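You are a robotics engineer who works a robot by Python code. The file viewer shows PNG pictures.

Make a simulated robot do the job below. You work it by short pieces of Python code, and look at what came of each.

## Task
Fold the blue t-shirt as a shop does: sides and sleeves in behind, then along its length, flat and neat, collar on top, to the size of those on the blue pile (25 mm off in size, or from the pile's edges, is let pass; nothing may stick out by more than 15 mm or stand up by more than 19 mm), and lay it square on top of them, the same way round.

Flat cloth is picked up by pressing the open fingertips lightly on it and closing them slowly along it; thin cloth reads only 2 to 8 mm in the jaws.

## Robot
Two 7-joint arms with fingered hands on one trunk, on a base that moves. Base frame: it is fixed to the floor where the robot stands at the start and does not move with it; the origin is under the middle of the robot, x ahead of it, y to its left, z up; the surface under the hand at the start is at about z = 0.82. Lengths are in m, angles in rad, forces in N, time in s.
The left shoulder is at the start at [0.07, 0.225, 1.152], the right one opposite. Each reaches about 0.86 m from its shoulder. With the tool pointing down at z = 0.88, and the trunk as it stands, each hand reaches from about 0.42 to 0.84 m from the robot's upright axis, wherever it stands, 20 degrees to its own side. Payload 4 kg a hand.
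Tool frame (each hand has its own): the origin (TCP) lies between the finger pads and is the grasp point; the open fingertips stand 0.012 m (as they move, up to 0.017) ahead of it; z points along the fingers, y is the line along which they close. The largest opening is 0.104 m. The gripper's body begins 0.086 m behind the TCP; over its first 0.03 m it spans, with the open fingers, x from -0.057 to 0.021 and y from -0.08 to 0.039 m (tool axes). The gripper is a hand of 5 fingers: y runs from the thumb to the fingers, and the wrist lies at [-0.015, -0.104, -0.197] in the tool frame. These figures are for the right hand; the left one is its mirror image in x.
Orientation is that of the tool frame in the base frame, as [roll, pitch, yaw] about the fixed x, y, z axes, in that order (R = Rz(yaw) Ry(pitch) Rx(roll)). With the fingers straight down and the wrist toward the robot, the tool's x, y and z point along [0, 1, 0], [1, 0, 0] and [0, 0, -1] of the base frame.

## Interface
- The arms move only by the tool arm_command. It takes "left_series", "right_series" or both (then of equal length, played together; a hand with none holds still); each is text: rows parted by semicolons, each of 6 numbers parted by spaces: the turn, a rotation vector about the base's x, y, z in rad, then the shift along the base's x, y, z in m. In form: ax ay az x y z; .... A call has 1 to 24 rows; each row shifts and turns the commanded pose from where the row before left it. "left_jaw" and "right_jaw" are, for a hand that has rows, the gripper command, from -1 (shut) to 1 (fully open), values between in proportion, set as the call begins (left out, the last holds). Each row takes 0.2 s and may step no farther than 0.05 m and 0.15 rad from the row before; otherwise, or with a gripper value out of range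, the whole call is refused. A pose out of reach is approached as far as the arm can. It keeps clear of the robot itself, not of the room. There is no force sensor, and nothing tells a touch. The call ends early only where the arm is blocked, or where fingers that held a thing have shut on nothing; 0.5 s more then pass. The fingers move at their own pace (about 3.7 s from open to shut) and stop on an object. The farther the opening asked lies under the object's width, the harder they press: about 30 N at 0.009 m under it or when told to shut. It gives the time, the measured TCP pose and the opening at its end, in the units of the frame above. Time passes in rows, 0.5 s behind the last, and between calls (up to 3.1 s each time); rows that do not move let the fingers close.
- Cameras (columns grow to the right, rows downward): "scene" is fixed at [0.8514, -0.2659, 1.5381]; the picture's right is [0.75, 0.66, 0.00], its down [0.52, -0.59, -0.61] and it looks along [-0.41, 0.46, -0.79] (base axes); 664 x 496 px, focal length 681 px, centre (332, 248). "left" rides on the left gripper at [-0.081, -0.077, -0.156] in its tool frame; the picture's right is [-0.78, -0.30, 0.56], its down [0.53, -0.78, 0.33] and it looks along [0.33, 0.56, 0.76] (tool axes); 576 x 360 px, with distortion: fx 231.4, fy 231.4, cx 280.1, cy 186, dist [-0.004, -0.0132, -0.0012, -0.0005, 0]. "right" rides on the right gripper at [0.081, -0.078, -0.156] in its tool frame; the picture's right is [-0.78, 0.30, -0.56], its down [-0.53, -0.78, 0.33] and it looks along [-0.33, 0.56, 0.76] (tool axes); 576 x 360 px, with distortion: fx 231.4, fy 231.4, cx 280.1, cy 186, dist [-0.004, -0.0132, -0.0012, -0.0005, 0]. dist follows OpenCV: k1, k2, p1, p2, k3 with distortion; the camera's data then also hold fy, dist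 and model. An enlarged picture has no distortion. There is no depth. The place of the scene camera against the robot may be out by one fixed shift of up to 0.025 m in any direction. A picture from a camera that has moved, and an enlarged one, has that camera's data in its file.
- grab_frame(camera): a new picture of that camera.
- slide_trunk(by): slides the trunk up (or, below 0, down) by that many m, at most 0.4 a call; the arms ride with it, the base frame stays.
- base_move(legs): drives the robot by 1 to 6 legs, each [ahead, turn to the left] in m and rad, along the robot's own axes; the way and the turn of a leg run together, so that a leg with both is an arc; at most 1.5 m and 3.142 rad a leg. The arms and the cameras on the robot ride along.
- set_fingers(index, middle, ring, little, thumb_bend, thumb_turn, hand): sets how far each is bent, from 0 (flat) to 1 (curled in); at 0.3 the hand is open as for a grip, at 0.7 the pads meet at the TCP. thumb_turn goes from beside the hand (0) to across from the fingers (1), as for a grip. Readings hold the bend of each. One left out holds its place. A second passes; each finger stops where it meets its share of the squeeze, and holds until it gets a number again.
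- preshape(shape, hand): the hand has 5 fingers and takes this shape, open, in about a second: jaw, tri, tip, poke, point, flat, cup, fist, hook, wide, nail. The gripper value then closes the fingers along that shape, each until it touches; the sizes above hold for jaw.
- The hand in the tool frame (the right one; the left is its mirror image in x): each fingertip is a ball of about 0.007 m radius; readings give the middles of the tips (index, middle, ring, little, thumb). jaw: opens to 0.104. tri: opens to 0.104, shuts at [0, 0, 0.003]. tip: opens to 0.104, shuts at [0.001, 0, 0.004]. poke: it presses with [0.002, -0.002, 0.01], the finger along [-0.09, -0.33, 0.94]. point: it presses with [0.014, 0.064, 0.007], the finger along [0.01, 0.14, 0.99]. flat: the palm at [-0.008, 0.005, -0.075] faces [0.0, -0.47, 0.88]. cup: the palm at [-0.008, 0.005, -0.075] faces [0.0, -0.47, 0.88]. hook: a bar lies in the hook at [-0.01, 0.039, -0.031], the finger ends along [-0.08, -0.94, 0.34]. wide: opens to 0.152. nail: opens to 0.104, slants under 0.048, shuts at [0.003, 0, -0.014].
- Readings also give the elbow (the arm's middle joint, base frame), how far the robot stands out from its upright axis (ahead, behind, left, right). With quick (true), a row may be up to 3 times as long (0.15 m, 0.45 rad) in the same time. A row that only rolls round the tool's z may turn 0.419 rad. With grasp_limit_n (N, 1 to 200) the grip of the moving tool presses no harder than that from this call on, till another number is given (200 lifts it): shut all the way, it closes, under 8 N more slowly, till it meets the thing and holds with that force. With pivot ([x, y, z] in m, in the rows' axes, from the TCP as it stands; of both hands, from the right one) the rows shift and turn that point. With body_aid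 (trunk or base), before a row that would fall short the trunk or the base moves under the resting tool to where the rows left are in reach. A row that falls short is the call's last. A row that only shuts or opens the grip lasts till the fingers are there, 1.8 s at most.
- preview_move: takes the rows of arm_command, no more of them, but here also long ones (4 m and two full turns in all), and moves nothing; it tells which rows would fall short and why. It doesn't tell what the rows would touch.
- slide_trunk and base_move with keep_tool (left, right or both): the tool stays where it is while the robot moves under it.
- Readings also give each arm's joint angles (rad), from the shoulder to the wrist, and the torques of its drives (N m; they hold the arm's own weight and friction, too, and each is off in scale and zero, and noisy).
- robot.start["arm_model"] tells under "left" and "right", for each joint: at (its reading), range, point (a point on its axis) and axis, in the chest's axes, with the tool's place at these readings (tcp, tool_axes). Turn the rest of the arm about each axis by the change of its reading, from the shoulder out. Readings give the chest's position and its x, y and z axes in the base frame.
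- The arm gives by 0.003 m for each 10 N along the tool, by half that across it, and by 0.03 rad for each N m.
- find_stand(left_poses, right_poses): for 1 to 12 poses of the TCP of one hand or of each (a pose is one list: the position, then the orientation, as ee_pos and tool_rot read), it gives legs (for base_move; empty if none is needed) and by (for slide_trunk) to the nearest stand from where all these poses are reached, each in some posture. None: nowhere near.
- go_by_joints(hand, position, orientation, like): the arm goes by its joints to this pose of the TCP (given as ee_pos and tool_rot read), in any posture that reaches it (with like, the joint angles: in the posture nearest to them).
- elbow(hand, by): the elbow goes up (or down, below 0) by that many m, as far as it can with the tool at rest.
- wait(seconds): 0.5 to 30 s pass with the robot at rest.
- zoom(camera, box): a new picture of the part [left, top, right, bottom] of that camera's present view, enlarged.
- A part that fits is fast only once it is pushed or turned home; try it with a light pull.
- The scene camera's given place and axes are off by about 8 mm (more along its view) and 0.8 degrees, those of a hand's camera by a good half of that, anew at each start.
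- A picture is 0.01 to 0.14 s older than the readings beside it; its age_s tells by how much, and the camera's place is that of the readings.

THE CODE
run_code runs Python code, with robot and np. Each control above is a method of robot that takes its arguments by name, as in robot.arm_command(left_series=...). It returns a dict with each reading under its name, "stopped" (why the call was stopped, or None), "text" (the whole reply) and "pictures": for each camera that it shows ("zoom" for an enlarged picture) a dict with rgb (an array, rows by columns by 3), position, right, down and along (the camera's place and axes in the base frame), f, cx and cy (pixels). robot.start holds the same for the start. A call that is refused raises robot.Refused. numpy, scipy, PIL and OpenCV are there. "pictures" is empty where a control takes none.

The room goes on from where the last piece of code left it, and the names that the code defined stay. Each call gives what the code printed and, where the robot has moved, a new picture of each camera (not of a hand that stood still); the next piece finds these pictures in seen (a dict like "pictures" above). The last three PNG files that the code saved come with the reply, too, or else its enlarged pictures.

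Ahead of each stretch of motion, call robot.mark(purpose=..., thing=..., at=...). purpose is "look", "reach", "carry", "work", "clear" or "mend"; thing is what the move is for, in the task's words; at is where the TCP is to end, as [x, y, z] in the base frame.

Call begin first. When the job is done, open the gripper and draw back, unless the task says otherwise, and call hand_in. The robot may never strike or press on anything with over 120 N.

Request:
begin()

```text
The code runs in /workdir/runs/start0.
time_s: 0.0
left_ee_pos: [0.5376, 0.2901, 1.0127]
left_tool_rot: [-3.14, 0.002, 1.574]
left_width: 0.1036
left_shape: jaw
left_bend: [0.3, 0.3, 0.3, 0.3, 0.3, 0.97]
left_fingertips: [[-0.0059, 0.0583, 0.0031], [0.0108, 0.0593, 0.0036], [0.0288, 0.0602, -0.0006], [0.0431, 0.0568, -0.0183], [-0.0004, -0.059, 0.0019]]
left_joint angles: [0.742, 0.501, -0.087, 2.012, 0.564, -2.009, 0.311]
left_joint torques: [17.45, 4.33, 2.9, 1.46, -0.22, 0.88, 0.03]
left_elbow: [0.281, 0.382, 0.951]
right_ee_pos: [0.5071, -0.2006, 1.0686]
right_tool_rot: [-3.142, -0.002, 1.569]
right_width: 0.1036
right_shape: jaw
right_bend: [0.3, 0.3, 0.3, 0.3, 0.3, 0.97]
right_fingertips: [[0.0053, 0.0583, 0.0036], [-0.0112, 0.0588, 0.0034], [-0.028, 0.059, 0.0001], [-0.042, 0.0573, -0.019], [-0.0008, -0.0592, 0.0025]]
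right_joint angles: [1.902, 0.977, -1.571, 2.107, 1.285, -1.438, 1.152]
right_joint torques: [12.74, -2.05, 6.59, -1.44, -0.78, 0.22, -0.04]
right_elbow: [0.26, -0.487, 1.217]
trunk travel left (down, up): [-0.647, 0.293]
robot x, y, heading: [-0.003, -0.0016, 0.001]
stands out: [0.61, 0.27, 0.45, 0.55]
chest position: [0.0002, 0.0, 1.1515]
chest axes: [[1.0, 0.0, -0.0002], [0.0, 1.0, 0.0], [0.0002, 0.0, 1.0]]
at 0 s; pictures: scene, right, left
```

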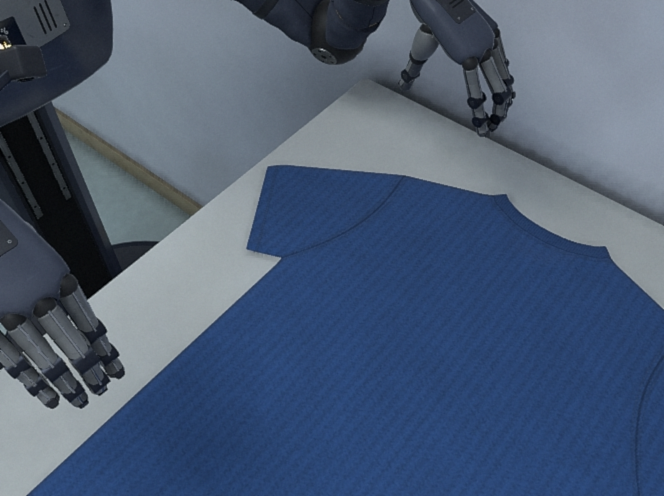

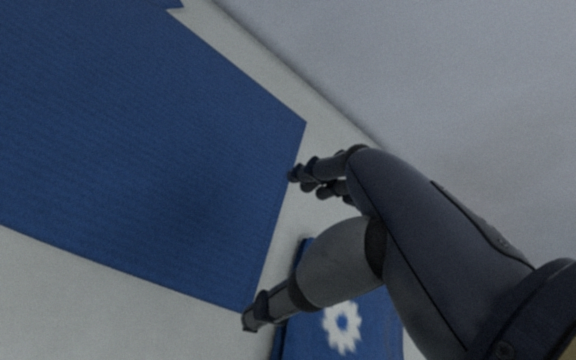

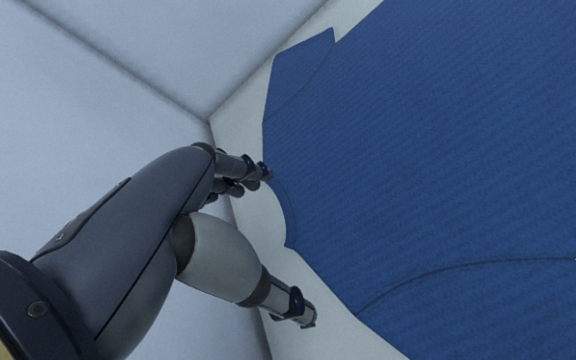

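```python
import numpy as np, cv2
from PIL import Image
print(robot.start.keys())
P=robot.start['pictures']
for k,v in P.items():
    print(k,{a:(b if a!='rgb' else b.shape) for a,b in v.items()})
print(robot.start['arm_model'])
print(robot.start['text'])
```

```text
dict_keys(['stopped', 'text', 'time_s', 'left_ee_pos', 'left_tool_rot', 'left_width', 'left_shape', 'left_bend', 'left_fingertips', 'left_joint angles', 'left_joint torques', 'left_elbow', 'right_ee_pos', 'right_tool_rot', 'right_width', 'right_shape', 'right_bend', 'right_fingertips', 'right_joint angles', 'right_joint torques', 'right_elbow', 'trunk travel left (down, up)', 'robot x, y, heading', 'stands out', 'chest position', 'chest axes', 'pictures', 'arm_model'])
scene {'position': array([ 0.8514, -0.2659,  1.5381]), 'right': array([0.7474, 0.6644, 0.    ]), 'down': array([ 0.5241, -0.5895, -0.6146]), 'along': array([-0.4084,  0.4593, -0.7888]), 'f': 681.4, 'cx': 332.0, 'cy': 248.0, 'age_s': 0.021, 'rgb': (496, 664, 3)}
right {'position': array([ 0.4296, -0.1195,  1.2256]), 'right': array([ 0.2959, -0.7766,  0.5561]), 'down': array([-0.7779, -0.5338, -0.3317]), 'along': array([ 0.5545, -0.3344, -0.762 ]), 'f': 231.4, 'cx': 280.1, 'cy': 186.0, 'fy': 231.4, 'dist': array([-0.004 , -0.0132, -0.0012, -0.0005,  0.    ]), 'model': 'radial', 'age_s': 0.035, 'rgb': (360, 576, 3)}
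left {'position': array([0.4612, 0.2089, 1.169 ]), 'right': array([-0.2948, -0.7789, -0.5536]), 'down': array([-0.7805,  0.5305, -0.3307]), 'along': array([ 0.5512,  0.3346, -0.7643]), 'f': 231.4, 'cx': 280.1, 'cy': 186.0, 'fy': 231.4, 'dist': array([-0.004 , -0.0132, -0.0012, -0.0005,  0.    ]), 'model': 'radial', 'age_s': 0.026, 'rgb': (360, 576, 3)}
{'left': {'at': [0.74159, 0.50056, -0.08692, 2.01202, 0.56339, -2.00852, 0.31049], 'range': [[-1.15192, 2.96706], [-0.40143, 2.56563], [-2.56563, 2.56563], [0.03491, 2.51327], [-2.86234, 2.86234], [-2.00713, 2.00713], [-3.00197, 3.00197]], 'point': [[0.0698, 0.155, 0.0001], [0.0698, 0.225, 0.0001], [0.1285, 0.2725, -0.064], [0.2806, 0.3819, -0.2005], [0.3412, 0.3627, -0.1217], [0.4332, 0.305, 0.0589], [0.4662, 0.3051, 0.0149]], 'axis': [[0.0, -1.0, 0.0], [0.7373, 0.0, 0.6755], [-0.5926, -0.48, 0.6468], [0.259, -0.874, -0.4112], [-0.4365, 0.2738, -0.857], [-0.2411, -0.9533, -0.1818], [-0.6, -0.0008, 0.8]], 'slides': [False, False, False, False, False, False, False], 'tcp': [0.5372, 0.2901, -0.1385], 'tool_axes': [[-0.0035, 1.0, -0.0016], [1.0, 0.0035, -0.0023], [-0.0022, -0.0016, -1.0]]}, 'right': {'at': [1.90223, 0.97756, -1.57062, 2.10749, 1.28439, -1.43867, 1.15139], 'range': [[-1.15192, 2.96706], [-0.40143, 2.56563], [-2.56563, 2.56563], [0.03491, 2.51327], [-2.86234, 2.86234], [-2.00713, 2.00713], [-3.00197, 3.00197]], 'point': [[0.0698, -0.155, 0.0001], [0.0698, -0.225, 0.0001], [0.1221, -0.3071, 0.0181], [0.2599, -0.4874, 0.0655], [0.317, -0.4063, 0.0852], [0.4021, -0.2156, 0.1145], [0.4352, -0.2156, 0.0706]], 'axis': [[0.0, -1.0, 0.0], [0.3256, 0.0, -0.9455], [0.5285, -0.8292, 0.182], [-0.3257, 0.0, 0.9455], [0.4035, 0.9043, 0.139], [0.7282, -0.4094, 0.5496], [0.6023, -0.0003, -0.7983]], 'slides': [False, False, False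, False, False, False, False], 'tcp': [0.5067, -0.2006, -0.0826], 'tool_axes': [[0.0021, 1.0, 0.0012], [1.0, -0.0021, 0.0006], [0.0006, 0.0012, -1.0]]}}
time_s: 0.0
left_ee_pos: [0.5376, 0.2901, 1.0127]
left_tool_rot: [-3.14, 0.002, 1.574]
left_width: 0.1036
left_shape: jaw
left_bend: [0.3, 0.3, 0.3, 0.3, 0.3, 0.97]
left_fingertips: [[-0.0059, 0.0583, 0.0031], [0.0108, 0.0593, 0.0036], [0.0288, 0.0602, -0.0006], [0.0431, 0.0568, -0.0183], [-0.0004, -0.059, 0.0019]]
left_joint angles: [0.742, 0.501, -0.087, 2.012, 0.564, -2.009, 0.311]
left_joint torques: [17.45, 4.33, 2.9, 1.46, -0.22, 0.88, 0.03]
left_elbow: [0.281, 0.382, 0.951]
right_ee_pos: [0.5071, -0.2006, 1.0686]
right_tool_rot: [-3.142, -0.002, 1.569]
right_width: 0.1036
right_shape: jaw
right_bend: [0.3, 0.3, 0.3, 0.3, 0.3, 0.97]
right_fingertips: [[0.0053, 0.0583, 0.0036], [-0.0112, 0.0588, 0.0034], [-0.028, 0.059, 0.0001], [-0.042, 0.0573, -0.019], [-0.0008, -0.0592, 0.0025]]
right_joint angles: [1.902, 0.977, -1.571, 2.107, 1.285, -1.438, 1.152]
right_joint torques: [12.74, -2.05, 6.59, -1.44, -0.78, 0.22, -0.04]
right_elbow: [0.26, -0.487, 1.217]
trunk travel left (down, up): [-0.647, 0.293]
robot x, y, heading: [-0.003, -0.0016, 0.001]
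stands out: [0.61, 0.27, 0.45, 0.55]
chest position: [0.0002, 0.0, 1.1515]
chest axes: [[1.0, 0.0, -0.0002], [0.0, 1.0, 0.0], [0.0002, 0.0, 1.0]]
at 0 s; pictures: none, as the robot has not moved
```

```python
def proj(c,pts):
    pts=np.asarray(pts,float); d=pts-np.array(c['position'])
    x=d@np.array(c['right']); y=d@np.array(c['down']); z=d@np.array(c['along'])
    z=np.where(z<1e-3,np.nan,z)
    x=x/z;y=y/z
    if c.get('dist') is not None:
        k1,k2,p1,p2,k3=c['dist']; r2=x*x+y*y
        g=1+k1*r2+k2*r2*r2+k3*r2**3
        xd=x*g+2*p1*x*y+p2*(r2+2*x*x); yd=y*g+p1*(r2+2*y*y)+2*p2*x*y
        bad=r2>3.2
        x=np.where(bad,np.nan,xd);y=np.where(bad,np.nan,yd)
    return np.stack([c['cx']+c['f']*x,c['cy']+c.get('fy',c['f'])*y],-1)
def ray(c,u,v):
    if c.get('dist') is not None:
        K=np.array([[c['f'],0,c['cx']],[0,c.get('fy',c['f']),c['cy']],[0,0,1]])
        x,y=cv2.undistortPoints(np.array([[[u,v]]],float),K,np.array(c['dist'],float))[0,0]
    else:
        x=(u-c['cx'])/c['f'];y=(v-c['cy'])/c['f']
    return x*np.array(c['right'])+y*np.array(c['down'])+np.array(c['along'])
def back(c,u,v,z=0.82):
    d=ray(c,u,v);p=np.array(c['position']);return p+d*(z-p[2])/d[2]
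def ortho(c,z=0.82,xr=(0.2,1.2),yr=(-0.8,0.7),s=0.0015,grid=True,step=0.1):
    xs=np.arange(xr[1],xr[0],-s);ys=np.arange(yr[1],yr[0],-s)
    X,Y=np.meshgrid(xs,ys,indexing='ij')
    uv=proj(c,np.stack([X,Y,np.full_like(X,z)],-1)).astype(np.float32)
    uv=np.nan_to_num(uv,nan=-10)
    im=cv2.remap(np.ascontiguousarray(c['rgb']),uv[...,0],uv[...,1],cv2.INTER_CUBIC)
    if grid:
        ov=im.copy()
        for x in np.arange(np.ceil(xr[0]/step)*step,xr[1],step):
            r=int(round((xr[1]-x)/s));cv2.line(ov,(0,r),(im.shape[1],r),(255,255,0),1)
        for y in np.arange(np.ceil(yr[0]/step)*step,yr[1],step):
            r=int(round((yr[1]-y)/s));cv2.line(ov,(r,0),(r,im.shape[0]),(255,255,0),1)
        im=cv2.addWeighted(ov,0.3,im,0.7,0)
        for x in np.arange(np.ceil(xr[0]/step)*step,xr[1],step):
            r=int(round((xr[1]-x)/s));cv2.putText(im,'%.2f'%x,(0,r-2),0,0.4,(255,80,80),1)
        for y in np.arange(np.ceil(yr[0]/step)*step,yr[1],step):
            r=int(round((yr[1]-y)/s));cv2.putText(im,'%.2f'%y,(r+2,12),0,0.4,(255,80,80),1)
    return im
def save(im,n): Image.fromarray(im).save(n)
P0=P
for k in P: save(ortho(P[k]),f'o_{k}.png')
```

```text
at 0 s; pictures: o_scene.png, o_right.png, o_left.png
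```

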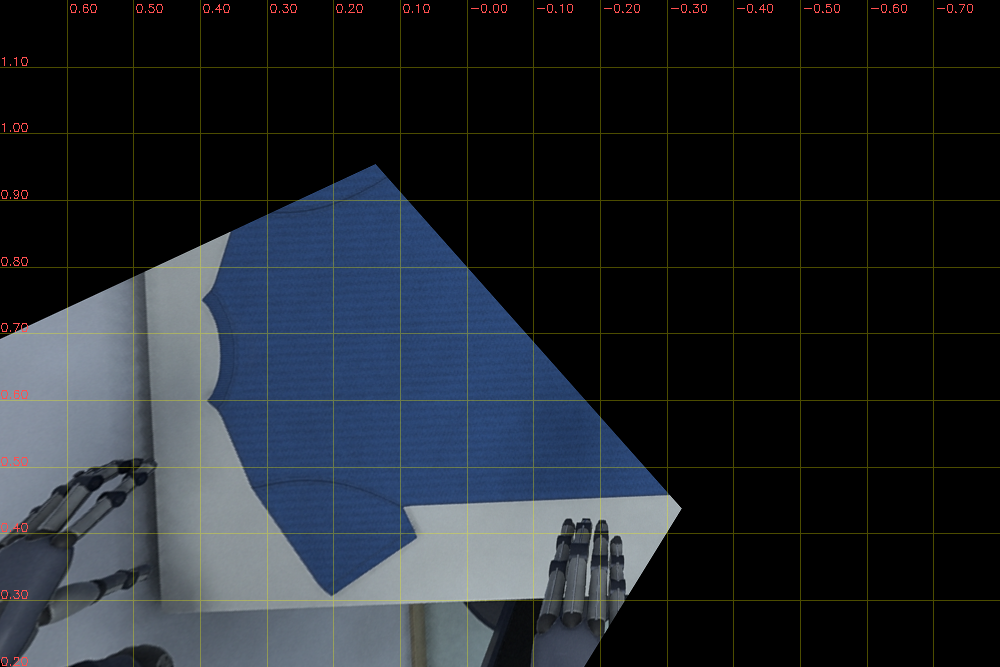

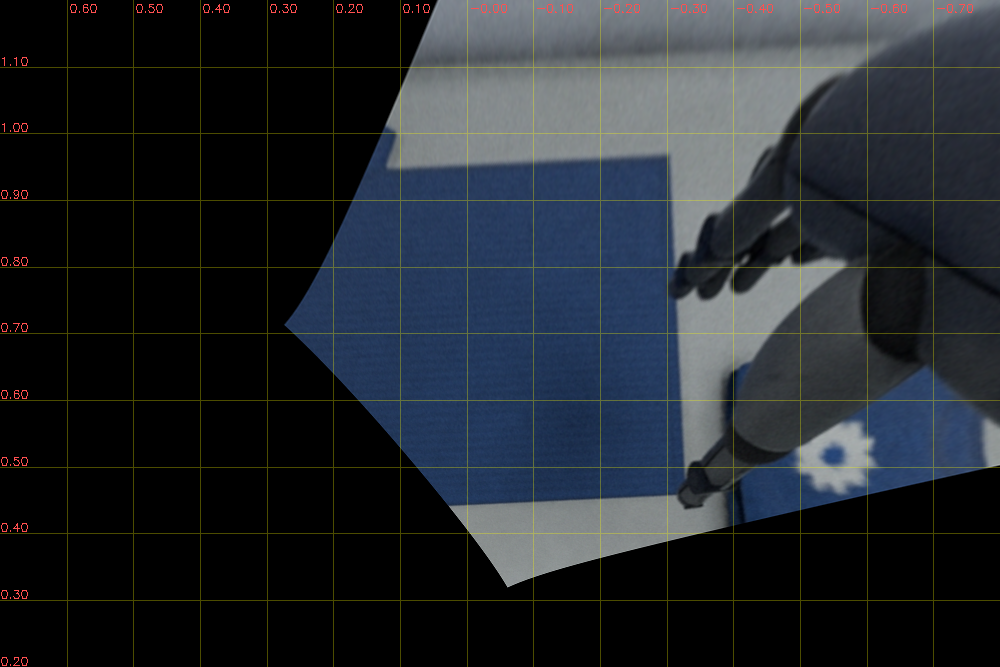

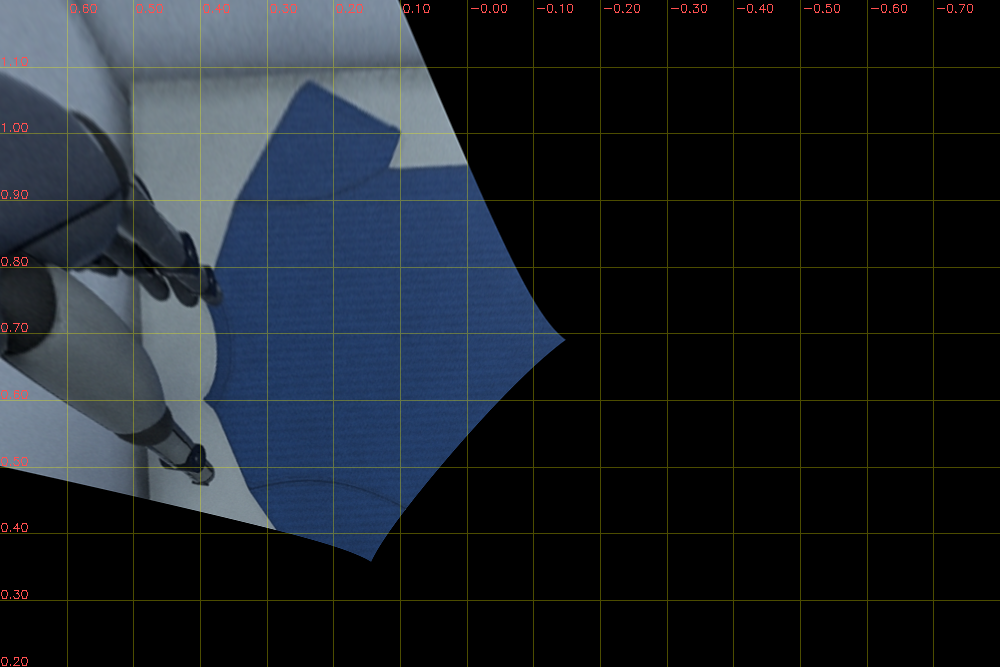

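```python
z=robot.zoom(camera='right',box=[250,210,450,360])
c=z['pictures']['zoom']; print(c['rgb'].shape, {a:b for a,b in c.items() if a!='rgb'})
save(c['rgb'],'z1.png')
z=robot.zoom(camera='scene',box=[440,150,664,320]); save(z['pictures']['zoom']['rgb'],'z2.png')
z=robot.zoom(camera='scene',box=[220,140,444,310]); save(z['pictures']['zoom']['rgb'],'z3.png')
```

```text
(358, 576, 3) {'position': array([ 0.4296, -0.1195,  1.2256]), 'right': array([ 0.2959, -0.7766,  0.5561]), 'down': array([-0.7779, -0.5338, -0.3317]), 'along': array([ 0.5545, -0.3344, -0.762 ]), 'f': 535.5, 'cx': 121.1, 'cy': -55.6, 'age_s': 0.035}
at 0 s; pictures: z1.png, z2.png, z3.png
```

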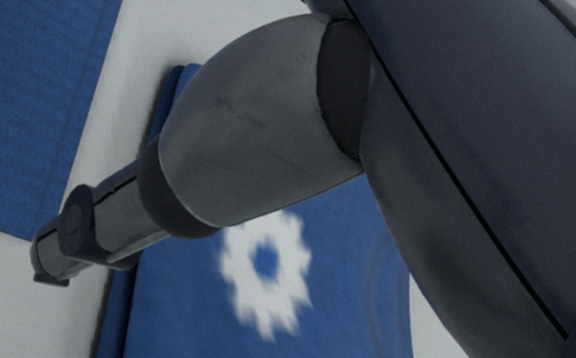

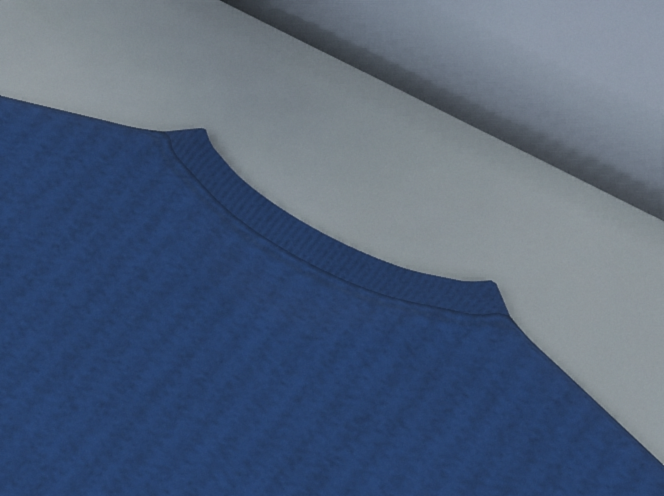

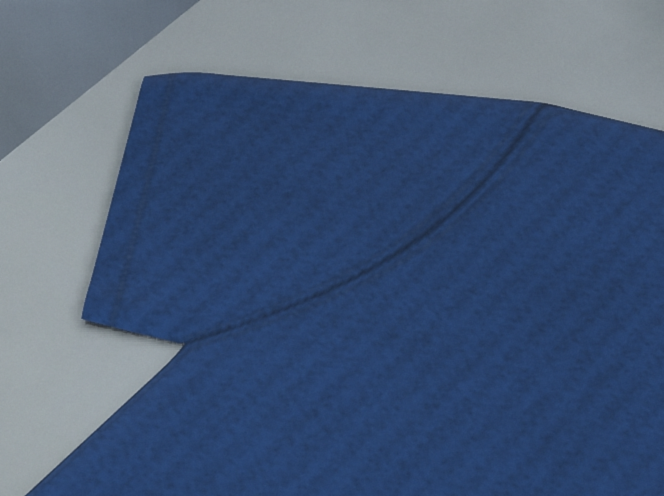

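```python
np.set_printoptions(precision=4,suppress=True,linewidth=160)
S=P0['scene']
z=robot.zoom(camera='scene',box=[0,60,300,330]); cz=z['pictures']['zoom']; save(cz['rgb'],'z1.png')
print({a:b for a,b in cz.items() if a!='rgb'},cz['rgb'].shape)
for uv in [(62,128),(120,168),(185,213)]: print('skirting foot',back(S,*uv,z=0))
for uv in [(365,78),(90,298),(664,228)]: print('table',back(S,*uv))
z=robot.zoom(camera='left',box=[150,0,400,156]); save(z['pictures']['zoom']['rgb'],'z2.png')
z=robot.zoom(camera='left',box=[150,200,400,360]); save(z['pictures']['zoom']['rgb'],'z3.png')
```

```text
{'position': array([ 0.8514, -0.2659,  1.5381]), 'right': array([0.7474, 0.6644, 0.    ]), 'down': array([ 0.5241, -0.5895, -0.6146]), 'along': array([-0.4084,  0.4593, -0.7888]), 'f': 1251.7, 'cx': 609.9, 'cy': 345.4, 'age_s': 0.021} (496, 664, 3)
skirting foot [-0.9495  0.4118  0.    ]
skirting foot [-0.6563  0.4248  0.    ]
skirting foot [-0.3603  0.4374  0.    ]
table [0.283  0.4557 0.82  ]
table [ 0.3042 -0.1108  0.82  ]
table [0.7958 0.4797 0.82  ]
at 0 s; pictures: z1.png, z2.png, z3.png
```

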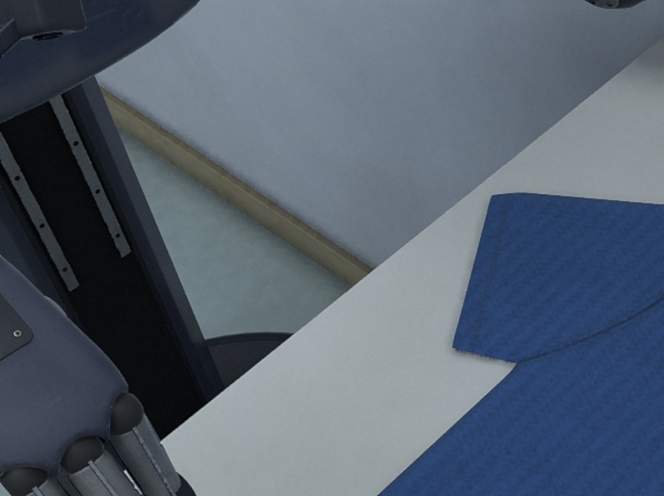

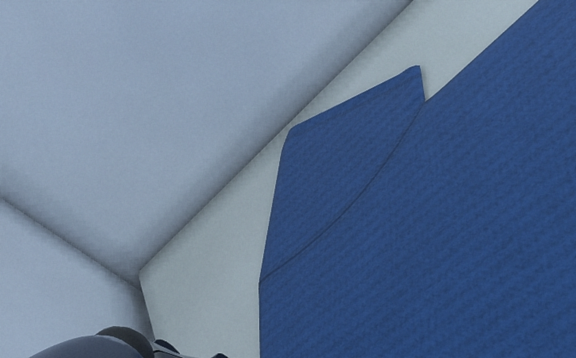

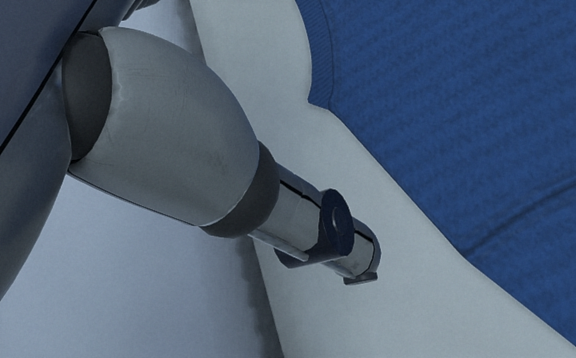

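```python
from scipy.spatial.transform import Rotation as Rot
from scipy.optimize import least_squares
AM=robot.start['arm_model']
def fk(hand,q,full=False):
    m=AM[hand];R=np.eye(3);t=np.zeros(3);pts=[]
    for i in range(7):
        p=np.array(m['point'][i]);a=np.array(m['axis'][i]);a=a/np.linalg.norm(a)
        pts.append(R@p+t)
        Ri=Rot.from_rotvec(a*(q[i]-m['at'][i])).as_matrix()
        t=R@(p-Ri@p)+t;R=R@Ri
    tcp=R@np.array(m['tcp'])+t;Rt=R@np.array(m['tool_axes']).T
    return (tcp,Rt,np.array(pts)) if full else (tcp,Rt)
def Rof(rpy): return Rot.from_euler('xyz',rpy).as_matrix()
def rpy(R): return Rot.from_matrix(R).as_euler('xyz')
R0=np.array([[0,1,0],[1,0,0],[0,0,-1.]]).T
def Rd(yaw=0,pitch=0,roll=0):
    # degrees; pitch>0: fingers point ahead (away from wrist); roll about hand's forward axis
    return (Rot.from_euler('z',yaw,degrees=True)*Rot.from_euler('y',-pitch,degrees=True)*Rot.from_euler('x',roll,degrees=True)).as_matrix()@R0
st=robot.start
def pose(h): return np.array(st[h+'_ee_pos']),Rof(st[h+'_tool_rot'])
def fmt(rows): return '; '.join(' '.join('%.5f'%v for v in r) for r in rows)
def rows_from(p,R,wps):
    out=[]
    for p2,R2 in wps:
        out.append(np.r_[Rot.from_matrix(R2@R.T).as_rotvec(),np.array(p2)-p]);p,R=np.array(p2,float),R2
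    return out
r=robot.preview_move(left_series=fmt(rows_from(*pose('left'),[([0.34,0.2,0.9],Rd()),([0.34,0.2,0.835],Rd()),([0.56,0.2,1.05],Rd()),([0.8,0.22,0.84],Rd())])))
print(r)
r=robot.preview_move(right_series=fmt(rows_from(*pose('right'),[([0.47,-0.3,0.835],Rd()),([0.57,-0.3,0.95],Rd()),([0.7,-0.29,0.84],Rd())])))
print(r)
print(robot.find_stand(left_poses=[[1.04,0.2,0.835,*rpy(Rd())],[0.6,0.2,0.835,*rpy(Rd())]],right_poses=[[0.95,-0.28,0.835,*rpy(Rd())],[0.7,-0.29,0.835,*rpy(Rd())]]))
```

```text
{'stopped': None, 'text': 'left hand would fall short: row 1, 2, 3 (row 1: joint 4 at its end (1 is at the shoulder); short by 0.086 m and 0.0 rad; another posture of the arm reaches the last pose; with body_aid the robot looks for a place from which the rows are in reach)\nleft fingertips at the last pose, as now bent (base frame): [[0.858, 0.214, 0.837], [0.859, 0.231, 0.836], [0.86, 0.248, 0.84], [0.857, 0.263, 0.859], [0.741, 0.22, 0.838]]', 'left hand would fall short': 'row 1, 2, 3 (row 1: joint 4 at its end (1 is at the shoulder); short by 0.086 m and 0.0 rad; another posture of the arm reaches the last pose; with body_aid the robot looks for a place from which the rows are in reach)', 'left fingertips at the last pose, as now bent (base frame)': [[0.858, 0.214, 0.837], [0.859, 0.231, 0.836], [0.86, 0.248, 0.84], [0.857, 0.263, 0.859], [0.741, 0.22, 0.838]], 'pictures': {}}
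{'stopped': None, 'text': 'every row is in reach\nright fingertips at the last pose, as now bent (base frame): [[0.758, -0.284, 0.837], [0.759, -0.301, 0.836], [0.759, -0.318, 0.84], [0.757, -0.333, 0.859], [0.641, -0.29, 0.838]]', 'every row is in reach': '', 'right fingertips at the last pose, as now bent (base frame)': [[0.758, -0.284, 0.837], [0.759, -0.301, 0.836], [0.759, -0.318, 0.84], [0.757, -0.333, 0.859], [0.641, -0.29, 0.838]], 'pictures': {}}
{'stopped': None, 'text': 'legs: [[0.0, -0.644], [0.375, 0.0], [0.0, 0.644]]\nby: -0.1', 'legs': [[0.0, -0.644], [0.375, 0.0], [0.0, 0.644]], 'by': -0.1, 'pictures': {}}
at 0 s; pictures: scene
```

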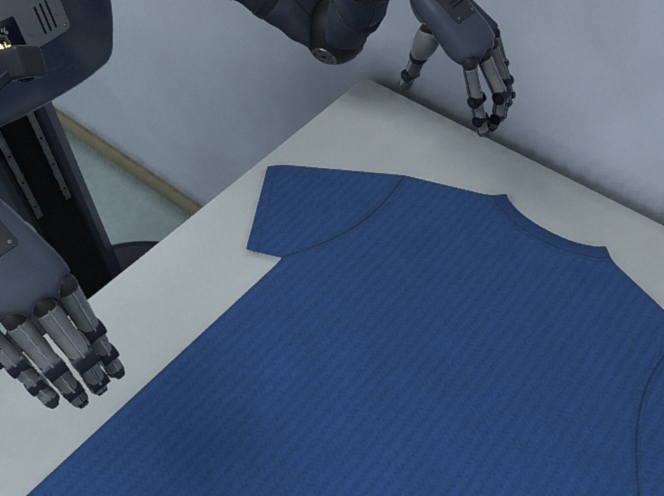

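```python
def chest(base):
    x,y,th,dz=base
    return np.array([x,y,1.1515+dz]),Rot.from_euler('z',th).as_matrix()
def ik(hand,p,R,base=(0,0,0,0),q0=None,elb=None,we=0.05,margin=0.05):
    c,Rc=chest(base);pl=Rc.T@(np.array(p)-c);Rl=Rc.T@R
    rg=np.array(AM[hand]['range']);lo,hi=rg[:,0]+margin,rg[:,1]-margin
    q0=np.clip(np.array(AM[hand]['at'] if q0 is None else q0),lo+1e-3,hi-1e-3)
    def f(q):
        t,Rt,pts=fk(hand,q,True)
        e=[(t-pl)*10,Rot.from_matrix(Rt@Rl.T).as_rotvec()*2,(q-q0)*0.003]
        if elb is not None: e.append(np.atleast_1d(elb(Rc@pts[3]+c))*we)
        return np.concatenate(e)
    s=least_squares(f,q0,bounds=(lo,hi),xtol=1e-6,ftol=1e-6,max_nfev=60)
    t,Rt,pts=fk(hand,s.x,True)
    return s.x,np.linalg.norm(t-pl),np.linalg.norm(Rot.from_matrix(Rt@Rl.T).as_rotvec()),pts@Rc.T+c
for base in [(0,0,0,0),(0,0,0,0.1),(0,0,0,0.18),(-0.08,0,0,0),(-0.08,0,0,0.1),(-0.15,0,0,0)]:
    print(base)
    for p,R in [([0.33,0.19,0.835],Rd()),([0.33,0.19,0.835],Rd(0,-15)),([0.45,0.2,1.03],Rd()),([0.57,0.2,1.07],Rd(0,15)),([0.8,0.21,0.84],Rd()),([0.8,0.21,0.84],Rd(0,25))]:
        q,e,er,pts=ik('left',p,R,base,elb=lambda e:max(0,e[1]-0.3),we=0.5,margin=0.02)
        print('  ',p,'err %.3f %.3f'%(e,er),'elbow',pts[3].round(3),q.round(2))
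z=robot.zoom(camera='right',box=[476,290,576,360]); save(z['pictures']['zoom']['rgb'],'z1.png')
```

```text
(0, 0, 0, 0)
   [0.33, 0.19, 0.835] err 0.033 0.109 elbow [0.041 0.103 0.846] [-0.16 -0.38  0.05  2.49 -0.27 -1.74 -0.34]
   [0.33, 0.19, 0.835] err 0.005 0.021 elbow [0.118 0.39  0.869] [ 0.1   0.54 -0.37  2.49  0.42 -1.99  0.71]
   [0.45, 0.2, 1.03] err 0.000 0.001 elbow [0.282 0.45  1.035] [ 1.    0.78 -0.59  2.34  0.95 -1.99  1.01]
   [0.57, 0.2, 1.07] err 0.000 0.000 elbow [0.321 0.3   0.951] [ 0.84  0.24 -0.2   2.08  0.24 -1.95  0.31]
   [0.8, 0.21, 0.84] err 0.000 0.000 elbow [0.386 0.239 1.056] [ 1.22  0.06 -0.35  0.38  0.3  -0.93  0.08]
   [0.8, 0.21, 0.84] err 0.000 0.000 elbow [0.317 0.274 0.938] [ 0.8   0.17 -0.33  1.01  0.1  -0.69  0.28]
(0, 0, 0, 0.1)
   [0.33, 0.19, 0.835] err 0.000 0.000 elbow [-0.06   0.3    0.957] [-0.48  0.24 -0.2   2.4  -0.08 -1.27  0.33]
   [0.33, 0.19, 0.835] err 0.000 0.000 elbow [0.009 0.3   0.936] [-0.25  0.24 -0.21  2.33  0.07 -1.66  0.32]
   [0.45, 0.2, 1.03] err 0.000 0.003 elbow [0.213 0.368 0.99 ] [ 0.44  0.46 -0.29  2.38  0.41 -1.99  0.58]
   [0.57, 0.2, 1.07] err 0.000 0.000 elbow [0.251 0.3   0.986] [ 0.54  0.24 -0.19  2.12  0.15 -1.7   0.29]
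   [0.8, 0.21, 0.84] err 0.013 0.048 elbow [0.381 0.225 1.141] [ 1.17  0.01 -0.21  0.12  0.18 -0.6   0.03]
   [0.8, 0.21, 0.84] err 0.000 0.000 elbow [0.318 0.25  1.035] [ 0.8   0.09 -0.28  0.67  0.02 -0.37  0.27]
(0, 0, 0, 0.18)
   [0.33, 0.19, 0.835] err 0.000 0.000 elbow [-0.07   0.3    1.042] [-0.51  0.24 -0.22  2.16 -0.13 -1.    0.38]
   [0.33, 0.19, 0.835] err 0.000 0.000 elbow [-0.014  0.3    1.021] [-0.32  0.24 -0.23  2.11  0.03 -1.37  0.32]
   [0.45, 0.2, 1.03] err 0.000 0.000 elbow [0.134 0.3   1.016] [ 0.14  0.24 -0.17  2.31  0.13 -1.77  0.29]
   [0.57, 0.2, 1.07] err 0.000 0.000 elbow [0.195 0.3   1.035] [ 0.34  0.24 -0.2   2.07  0.09 -1.46  0.29]
   [0.8, 0.21, 0.84] err 0.038 0.104 elbow [0.365 0.224 1.183] [ 1.04  0.01 -0.22  0.13  0.16 -0.42  0.07]
   [0.8, 0.21, 0.84] err 0.016 0.008 elbow [0.347 0.224 1.152] [ 0.94 -0.01  0.19  0.13 -0.36  0.03  0.17]
(-0.08, 0, 0, 0)
   [0.33, 0.19, 0.835] err 0.000 0.000 elbow [0.01 0.3  0.83] [ 0.    0.24 -0.2   2.42  0.07 -1.74  0.32]
   [0.33, 0.19, 0.835] err 0.000 0.002 elbow [0.08  0.338 0.854] [ 0.23  0.37 -0.29  2.27  0.33 -1.99  0.5 ]
   [0.45, 0.2, 1.03] err 0.000 0.001 elbow [0.231 0.394 1.   ] [ 0.95  0.56 -0.48  2.06  0.7  -1.99  0.71]
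   [0.57, 0.2, 1.07] err 0.000 0.000 elbow [0.262 0.3   0.979] [ 0.94  0.24 -0.25  1.77  0.25 -1.74  0.29]
   [0.8, 0.21, 0.84] err 0.046 0.170 elbow [0.314 0.224 1.087] [ 1.32  0.02 -0.47  0.13  0.41 -0.62  0.08]
   [0.8, 0.21, 0.84] err 0.013 0.025 elbow [0.307 0.225 1.06 ] [ 1.23  0.01 -0.2   0.13  0.12 -0.25  0.08]
(-0.08, 0, 0, 0.1)
   [0.33, 0.19, 0.835] err 0.000 0.000 elbow [-0.053  0.3    0.932] [-0.19  0.24 -0.22  2.21 -0.   -1.35  0.32]
   [0.33, 0.19, 0.835] err 0.000 0.000 elbow [0.011 0.3   0.93 ] [ 0.    0.24 -0.23  2.1   0.13 -1.67  0.32]
   [0.45, 0.2, 1.03] err 0.000 0.000 elbow [0.171 0.3   0.985] [ 0.53  0.24 -0.2   2.09  0.23 -1.92  0.3 ]
   [0.57, 0.2, 1.07] err 0.000 0.000 elbow [0.211 0.3   1.018] [ 0.7   0.24 -0.25  1.8   0.18 -1.54  0.29]
   [0.8, 0.21, 0.84] err 0.069 0.199 elbow [0.301 0.224 1.14 ] [ 1.17  0.01 -0.22  0.13  0.14 -0.45  0.09]
   [0.8, 0.21, 0.84] err 0.047 0.047 elbow [0.291 0.224 1.115] [ 1.08  0.01 -0.2   0.13 -0.16 -0.08  0.36]
(-0.15, 0, 0, 0)
   [0.33, 0.19, 0.835] err 0.000 0.000 elbow [0.001 0.3   0.84 ] [ 0.19  0.24 -0.22  2.19  0.12 -1.69  0.32]
   [0.33, 0.19, 0.835] err 0.000 0.000 elbow [0.056 0.3   0.86 ] [ 0.38  0.24 -0.24  2.02  0.25 -1.94  0.34]
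   [0.45, 0.2, 1.03] err 0.000 0.000 elbow [0.188 0.3   0.973] [ 0.92  0.24 -0.25  1.79  0.33 -1.99  0.32]
   [0.57, 0.2, 1.07] err 0.000 0.000 elbow [0.212 0.299 1.016] [ 1.08  0.25 -0.34  1.45  0.29 -1.54  0.29]
   [0.8, 0.21, 0.84] err 0.097 0.298 elbow [0.243 0.223 1.083] [ 1.3   0.01 -0.33  0.13  0.24 -0.48  0.11]
   [0.8, 0.21, 0.84] err 0.075 0.109 elbow [0.238 0.223 1.061] [ 1.23  0.01 -0.23  0.12  0.   -0.17  0.23]
at 0 s; pictures: z1.png
```

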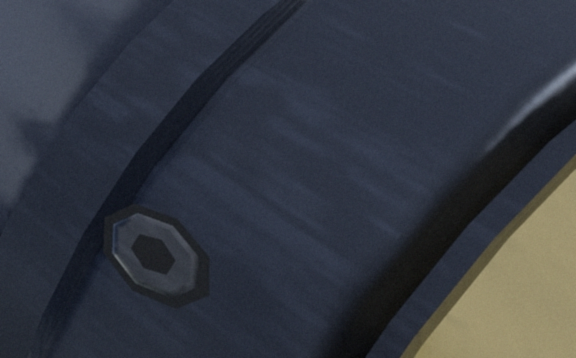

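```python
def cam_at(hand,p,R):
    c=P0[hand];p0=np.array(robot.start[hand+'_ee_pos']);Ra=Rof(robot.start[hand+'_tool_rot'])
    T=R@Ra.T;d=dict(c)
    d['position']=np.array(p)+T@(np.array(c['position'])-p0)
    for k in('right','down','along'): d[k]=T@np.array(c[k])
    return d
pile=np.array([[0.64,-0.38,0.86],[0.65,-0.72,0.86],[0.39,-0.73,0.86],[0.38,-0.39,0.86]])
im=P0['right']['rgb'].copy()
cands=[([0.52,-0.45,1.07],Rd(-45)),([0.52,-0.52,1.07],Rd(-30,0,-10)),([0.56,-0.45,1.07],Rd(-60,0,0)),([0.52,-0.45,1.1],Rd(-30,15,-20))]
for (p,R),col in zip(cands,[(255,0,0),(0,255,0),(255,255,0),(255,0,255)]):
    uv=proj(cam_at('right',p,R),pile);print(uv.round(0).tolist())
    cv2.polylines(im,[uv.astype(np.int32)],True,col,1)
save(im,'a.png')
```

```text
[[129.0, 189.0], [298.0, 159.0], [343.0, 267.0], [188.0, 378.0]]
[[64.0, 145.0], [276.0, 178.0], [289.0, 307.0], [47.0, 393.0]]
[[124.0, 235.0], [284.0, 150.0], [345.0, 245.0], [234.0, 391.0]]
[[61.0, 177.0], [243.0, 202.0], [264.0, 319.0], [63.0, 430.0]]
at 0 s; pictures: a.png
```

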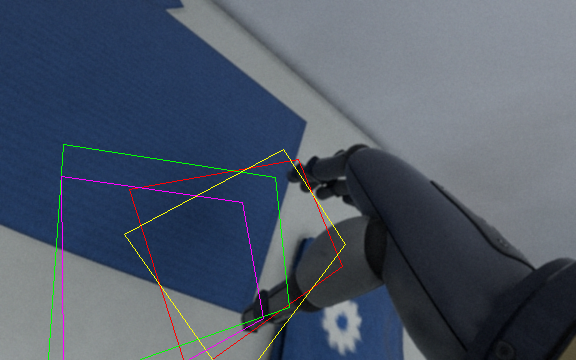

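```python
from scipy.spatial.transform import Slerp
cmd={h:pose(h) for h in('left','right')}
def show(r):
    global st
    st=r
    print('t',r['time_s'],'stopped',r['stopped'])
    for h in('left','right'):
        print(h,np.array(r[h+'_ee_pos']),'cmd err',(np.array(r[h+'_ee_pos'])-cmd[h][0]).round(4),'rot',r[h+'_tool_rot'],'w',r[h+'_width'],'elb',r[h+'_elbow'])
        print('   q',r[h+'_joint angles'],'tq',r[h+'_joint torques'])
    print('base',r['robot x, y, heading'],'chest',r['chest position'],'out',r['stands out'])
    for k in r:
        if 'short' in k or 'block' in k: print(k,r[k])
def path(h,wps,n,ease=True,start=None):
    p0,Ra=cmd[h] if start is None else start
    ps=np.array([p0]+[np.array(w[0],float) for w in wps]);Rs=Rot.from_matrix(np.array([Ra]+[w[1] for w in wps]))
    d=np.maximum(np.linalg.norm(np.diff(ps,axis=0),axis=1),(Rs[1:]*Rs[:-1].inv()).magnitude()/3)+1e-6
    s=np.r_[0,np.cumsum(d)];s/=s[-1]
    t=np.arange(1,n+1)/n
    if ease: t=0.55*t+0.45*(1-np.cos(np.pi*t))/2
    t=np.clip(t,0,1)
    if len(ps)>2:
        from scipy.interpolate import PchipInterpolator
        pp=PchipInterpolator(s,ps)(t)
    else: pp=np.array([np.interp(t,s,ps[:,k]) for k in range(3)]).T
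    RR=Slerp(s,Rs)(t).as_matrix()
    return list(zip(pp,RR))
def run(L=None,R=None,lj=None,rj=None,preview=False,**kw):
    a={}
    for h,w,j in(('left',L,lj),('right',R,rj)):
        if w is not None:
            rows=rows_from(*cmd[h],w);a[h+'_series']=fmt(rows)
            if j is not None and not preview:a[h+'_jaw']=float(j)
    if preview:
        r=robot.preview_move(**a);print(r['text']);return r
    r=robot.arm_command(**a,**kw)
    for h,w in(('left',L),('right',R)):
        if w is not None: cmd[h]=(np.array(w[-1][0],float),w[-1][1])
    show(r);return r
def jaw(w): return 2*w/0.104-1
w=path('right',[([0.47,-0.53,1.09],Rd(-25,0,-10))],9)
run(R=w,preview=True)
robot.mark(purpose='look',thing='blue pile',at=[0.47,-0.53,1.09])
r=run(R=w,rj=jaw(0.045))
print(r['text'])
```

```text
every row is in reach
right fingertips at the last pose, as now bent (base frame): [[0.525, -0.55, 1.086], [0.518, -0.565, 1.088], [0.511, -0.58, 1.095], [0.505, -0.589, 1.116], [0.416, -0.505, 1.088]]
t 2.5 stopped None
left [0.5378 0.2902 1.0125] cmd err [ 0.0002  0.0001 -0.0002] rot [-3.138, 0.002, 1.574] w 0.1036 elb [0.281, 0.382, 0.951]
   q [0.742, 0.501, -0.087, 2.011, 0.564, -2.009, 0.311] tq [17.0, 4.72, 2.82, 1.76, -0.18, 0.84, 0.01]
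right [ 0.4694 -0.5302  1.09  ] cmd err [-0.0006 -0.0002  0.    ] rot [3.142, 0.178, 1.136] w 0.0446 elb [0.109, -0.553, 1.167]
   q [1.939, 1.503, -1.527, 1.845, 1.154, -1.574, 0.63] tq [8.0, -5.1, 6.25, 0.16, -0.79, 0.41, 0.02]
base [-0.003, -0.0016, 0.001] chest [0.0002, 0.0002, 1.1512] out [0.61, 0.27, 0.45, 0.61]
time_s: 2.5
left_ee_pos: [0.5378, 0.2902, 1.0125]
left_tool_rot: [-3.138, 0.002, 1.574]
left_width: 0.1036
left_shape: jaw
left_bend: [0.3, 0.3, 0.3, 0.3, 0.3, 0.97]
left_fingertips: [[-0.0059, 0.0583, 0.0031], [0.0108, 0.0593, 0.0036], [0.0288, 0.0602, -0.0006], [0.0431, 0.0568, -0.0183], [-0.0004, -0.059, 0.0019]]
left_joint angles: [0.742, 0.501, -0.087, 2.011, 0.564, -2.009, 0.311]
left_joint torques: [17.0, 4.72, 2.82, 1.76, -0.18, 0.84, 0.01]
left_elbow: [0.281, 0.382, 0.951]
right_ee_pos: [0.4694, -0.5302, 1.09]
right_tool_rot: [3.142, 0.178, 1.136]
right_width: 0.0446
right_shape: jaw
right_bend: [0.53, 0.53, 0.52, 0.53, 0.52, 1.0]
right_fingertips: [[0.0062, 0.0287, 0.0042], [-0.0105, 0.0296, 0.0041], [-0.0272, 0.0317, 0.0006], [-0.0424, 0.0322, -0.0126], [-0.0006, -0.0303, 0.0032]]
right_joint angles: [1.939, 1.503, -1.527, 1.845, 1.154, -1.574, 0.63]
right_joint torques: [8.0, -5.1, 6.25, 0.16, -0.79, 0.41, 0.02]
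right_elbow: [0.109, -0.553, 1.167]
right joints allow a turn about the tool's z of: [0.873, -2.094]
trunk travel left (down, up): [-0.647, 0.293]
robot x, y, heading: [-0.003, -0.0016, 0.001]
stands out: [0.61, 0.27, 0.45, 0.61]
chest position: [0.0002, 0.0002, 1.1512]
chest axes: [[1.0, 0.0, -0.0002], [0.0, 1.0, -0.0002], [0.0002, 0.0002, 1.0]]
at 2 s; pictures: scene, right
```

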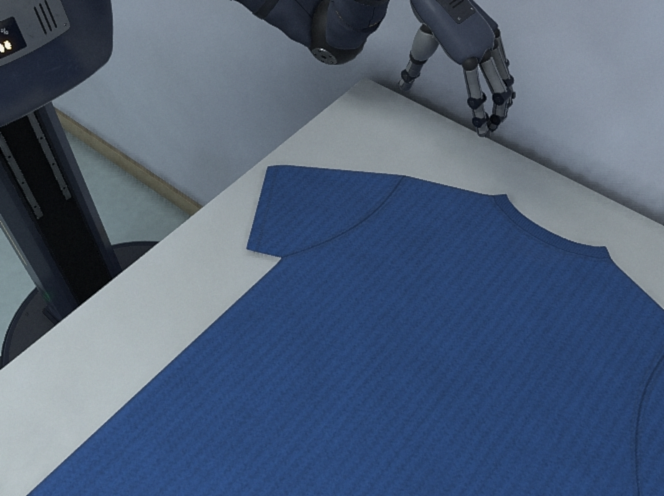

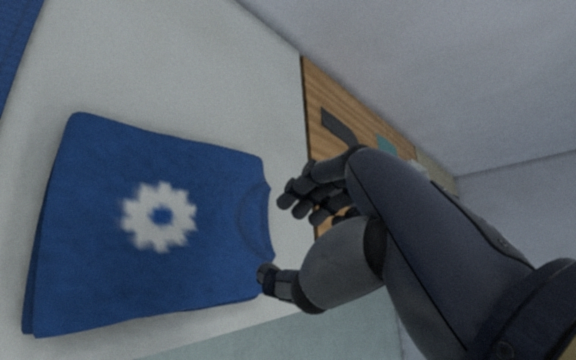

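```python
P1=robot.grab_frame(camera='right')['pictures']['right']
z=robot.zoom(camera='right',box=[0,90,310,350]); Z1=z['pictures']['zoom']; save(Z1['rgb'],'z1.png')
def tri(obs):
    A=np.zeros((3,3));b=np.zeros(3)
    for c,uv in obs:
        d=ray(c,*uv);d/=np.linalg.norm(d);M=np.eye(3)-np.outer(d,d);A+=M;b+=M@np.array(c['position'])
    p=np.linalg.solve(A,b)
    return p,[np.round(proj(c,p)-np.array(uv),1) for c,uv in obs]
print(tri([(c,(265,261)),(P1,(162,216))]))
print(tri([(c,(188,65)),(P1,(77,113))]))
save(ortho(P1,0.85,(0.3,0.8),(-0.85,-0.3),0.0006,step=0.05),'o1.png')
z=robot.zoom(camera='right',box=[0,230,140,350]); Z2=z['pictures']['zoom']; save(Z2['rgb'],'z2.png')
```

```text
(array([ 0.509 , -0.5067,  0.861 ]), [array([ 0.2, -1.1]), array([-0.1,  0.6])])
(array([ 0.6299, -0.383 ,  0.8598]), [array([ 0.8, -1.6]), array([-0.3,  1.2])])
at 2 s; pictures: z1.png, o1.png, z2.png
```

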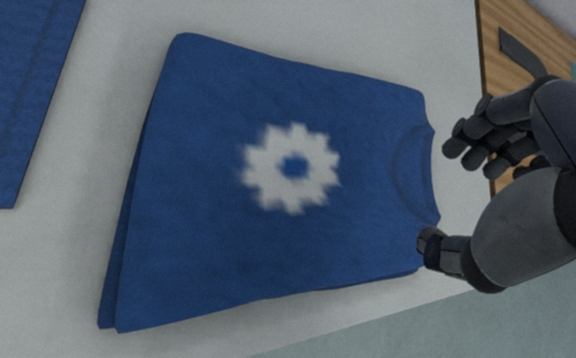

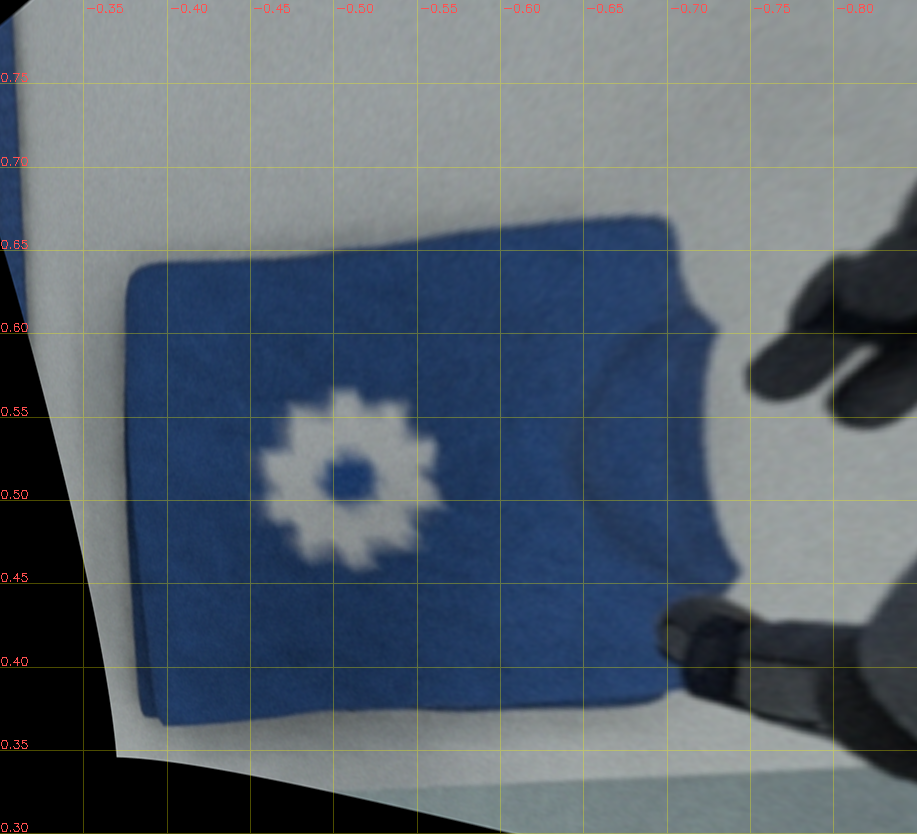

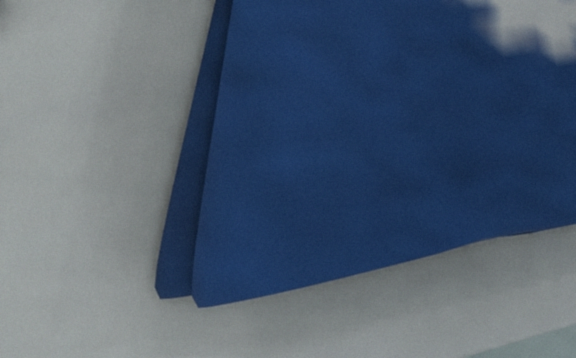

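```python
save(ortho(Z1,0.86,(0.3,0.75),(-0.8,-0.3),0.0005,step=0.05),'o1.png')
save(ortho(P1,0.82,(0.0,1.3),(-1.8,-0.2),0.0018,step=0.1),'o2.png')
print('hem near corner',back(Z1,13,208),tri([(Z1,(13,208)),(P0['right'],(245,313))]))
for n,uv in dict(sleeve_tip=(267,166),sleeve_low=(247,249),armpit=(282,257),shoulder=(404,176),col1=(505,194),col2=(606,246)).items():
    print(n,back(S,*uv,z=0.822))
L0=P0['left']
print(tri([(S,(505,194)),(L0,(285,246))]),tri([(S,(404,176)),(L0,(357,315))]))
```

```text
hem near corner [ 0.4603 -0.3175  0.82  ] (array([ 0.4605, -0.3184,  0.8246]), [array([ 0.2, -0.6]), array([-0.1,  0.3])])
sleeve_tip [0.3077 0.2018 0.822 ]
sleeve_low [0.3972 0.0747 0.822 ]
armpit [0.4414 0.096  0.822 ]
shoulder [0.4707 0.3196 0.822 ]
col1 [0.5997 0.3869 0.822 ]
col2 [0.7519 0.3967 0.822 ]
(array([0.599 , 0.3919, 0.8191]), [array([ 1.1, -0.8]), array([1.1, 0.1])]) (array([0.4661, 0.3257, 0.8139]), [array([-0.4,  0.1]), array([-0.4, -0.2])])
at 2 s; pictures: o1.png, o2.png
```

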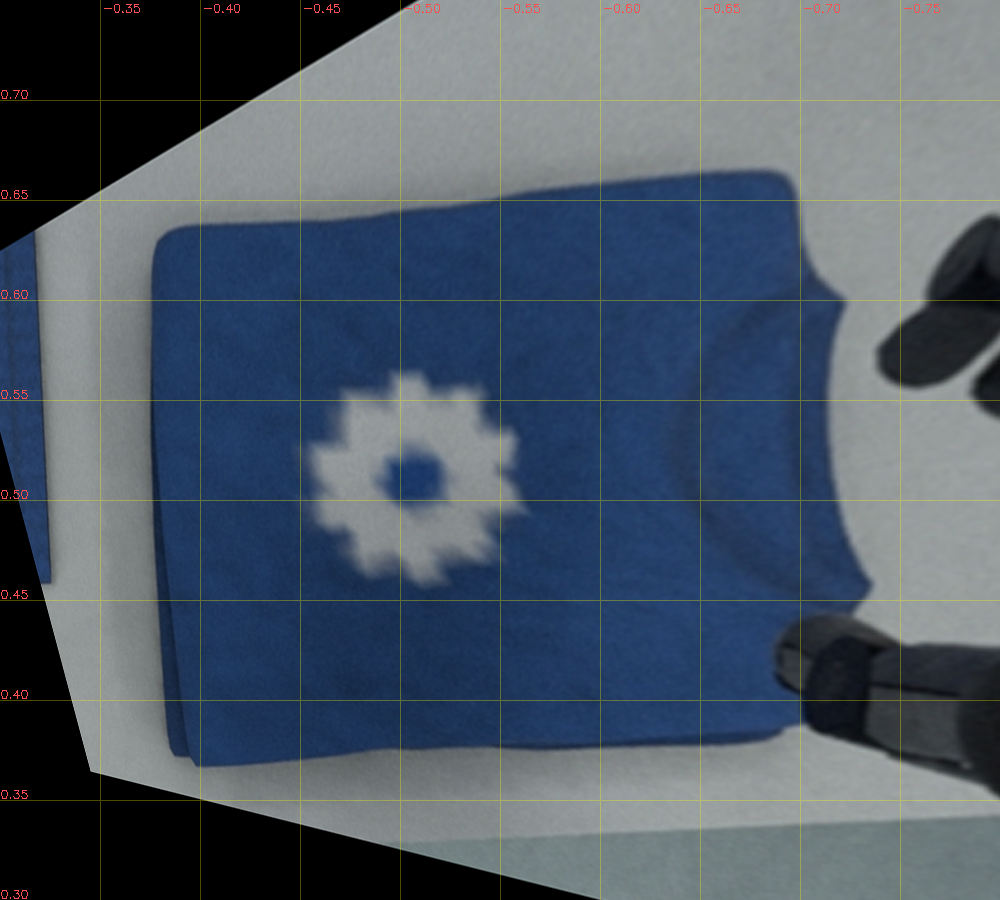

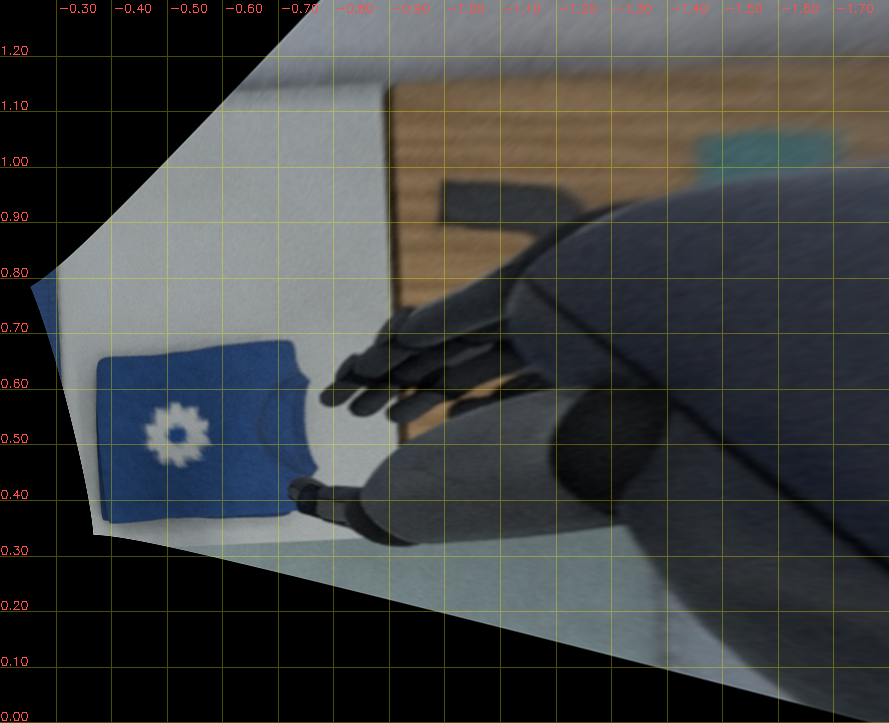

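```python
TH=np.radians(2.8);O=np.array([0.7138,-0.3125]);U=np.array([np.cos(TH),np.sin(TH)]);V=np.array([-np.sin(TH),np.cos(TH)])
def uv(p): d=np.array(p[:2])-O;return np.array([d@U,d@V])
def xy(u,v,z=None):
    p=O+u*U+v*V
    return p if z is None else np.r_[p,z]
for n,p in dict(hemN=(0.4595,-0.322),hemF=(0.968,-0.303),pitN=(0.441,0.096),pitF=(0.9475,0.119),c1=(0.599,0.391),c2=(0.751,0.397),tipN=(0.307,0.202),tipF=(1.08,0.237),lowN=(0.395,0.075),lowF=(1.005,0.10),shN=(0.468,0.323),shF=(0.9,0.345)).items(): print(n,uv(p))
base=(0,0,0,0.1)
qt,e,er,pts=ik('left',[0.355,0.19,0.92],Rd(3),base,elb=lambda e:e[1]-0.30,we=0.5)
print(qt,e,er,pts[3])
q0=np.array(st['left_joint angles'])
for t in np.linspace(0,1,7):
    tcp,Rt,pts=fk('left',q0+(qt-q0)*t,True);print(tcp+[0,0,1.2515],pts[3]+[0,0,1.2515])
```

```text
hemN [-0.2545  0.0029]
hemF [ 0.2544 -0.0029]
pitN [-0.2525  0.4213]
pitF [0.2545 0.4196]
c1 [-0.0803  0.7083]
c2 [0.0718 0.7068]
tipN [-0.3812  0.5338]
tipF [0.3926 0.531 ]
lowN [-0.2995  0.4026]
lowF [0.311  0.3978]
shN [-0.2145  0.6467]
shF [0.2181 0.6476]
[-0.1299  0.2401 -0.2442  2.4633 -0.0246 -1.7248  0.375 ] 0.019186361524689968 0.055927732082064155 [0.0474 0.2988 0.9301]
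[0.5372 0.2903 1.1129] [0.2806 0.382  1.0511]
[0.5229 0.2708 1.0625] [0.2532 0.3688 1.0171]
[0.5014 0.2516 1.0176] [0.2199 0.3553 0.9874]
[0.474  0.233  0.9792] [0.1817 0.3415 0.9631]
[0.442  0.2157 0.9481] [0.1394 0.3275 0.9451]
[0.4071 0.2004 0.9249] [0.0943 0.3132 0.9339]
[0.3708 0.1877 0.9094] [0.0474 0.2988 0.9301]
at 2 s; pictures: none, as the robot has not moved
```

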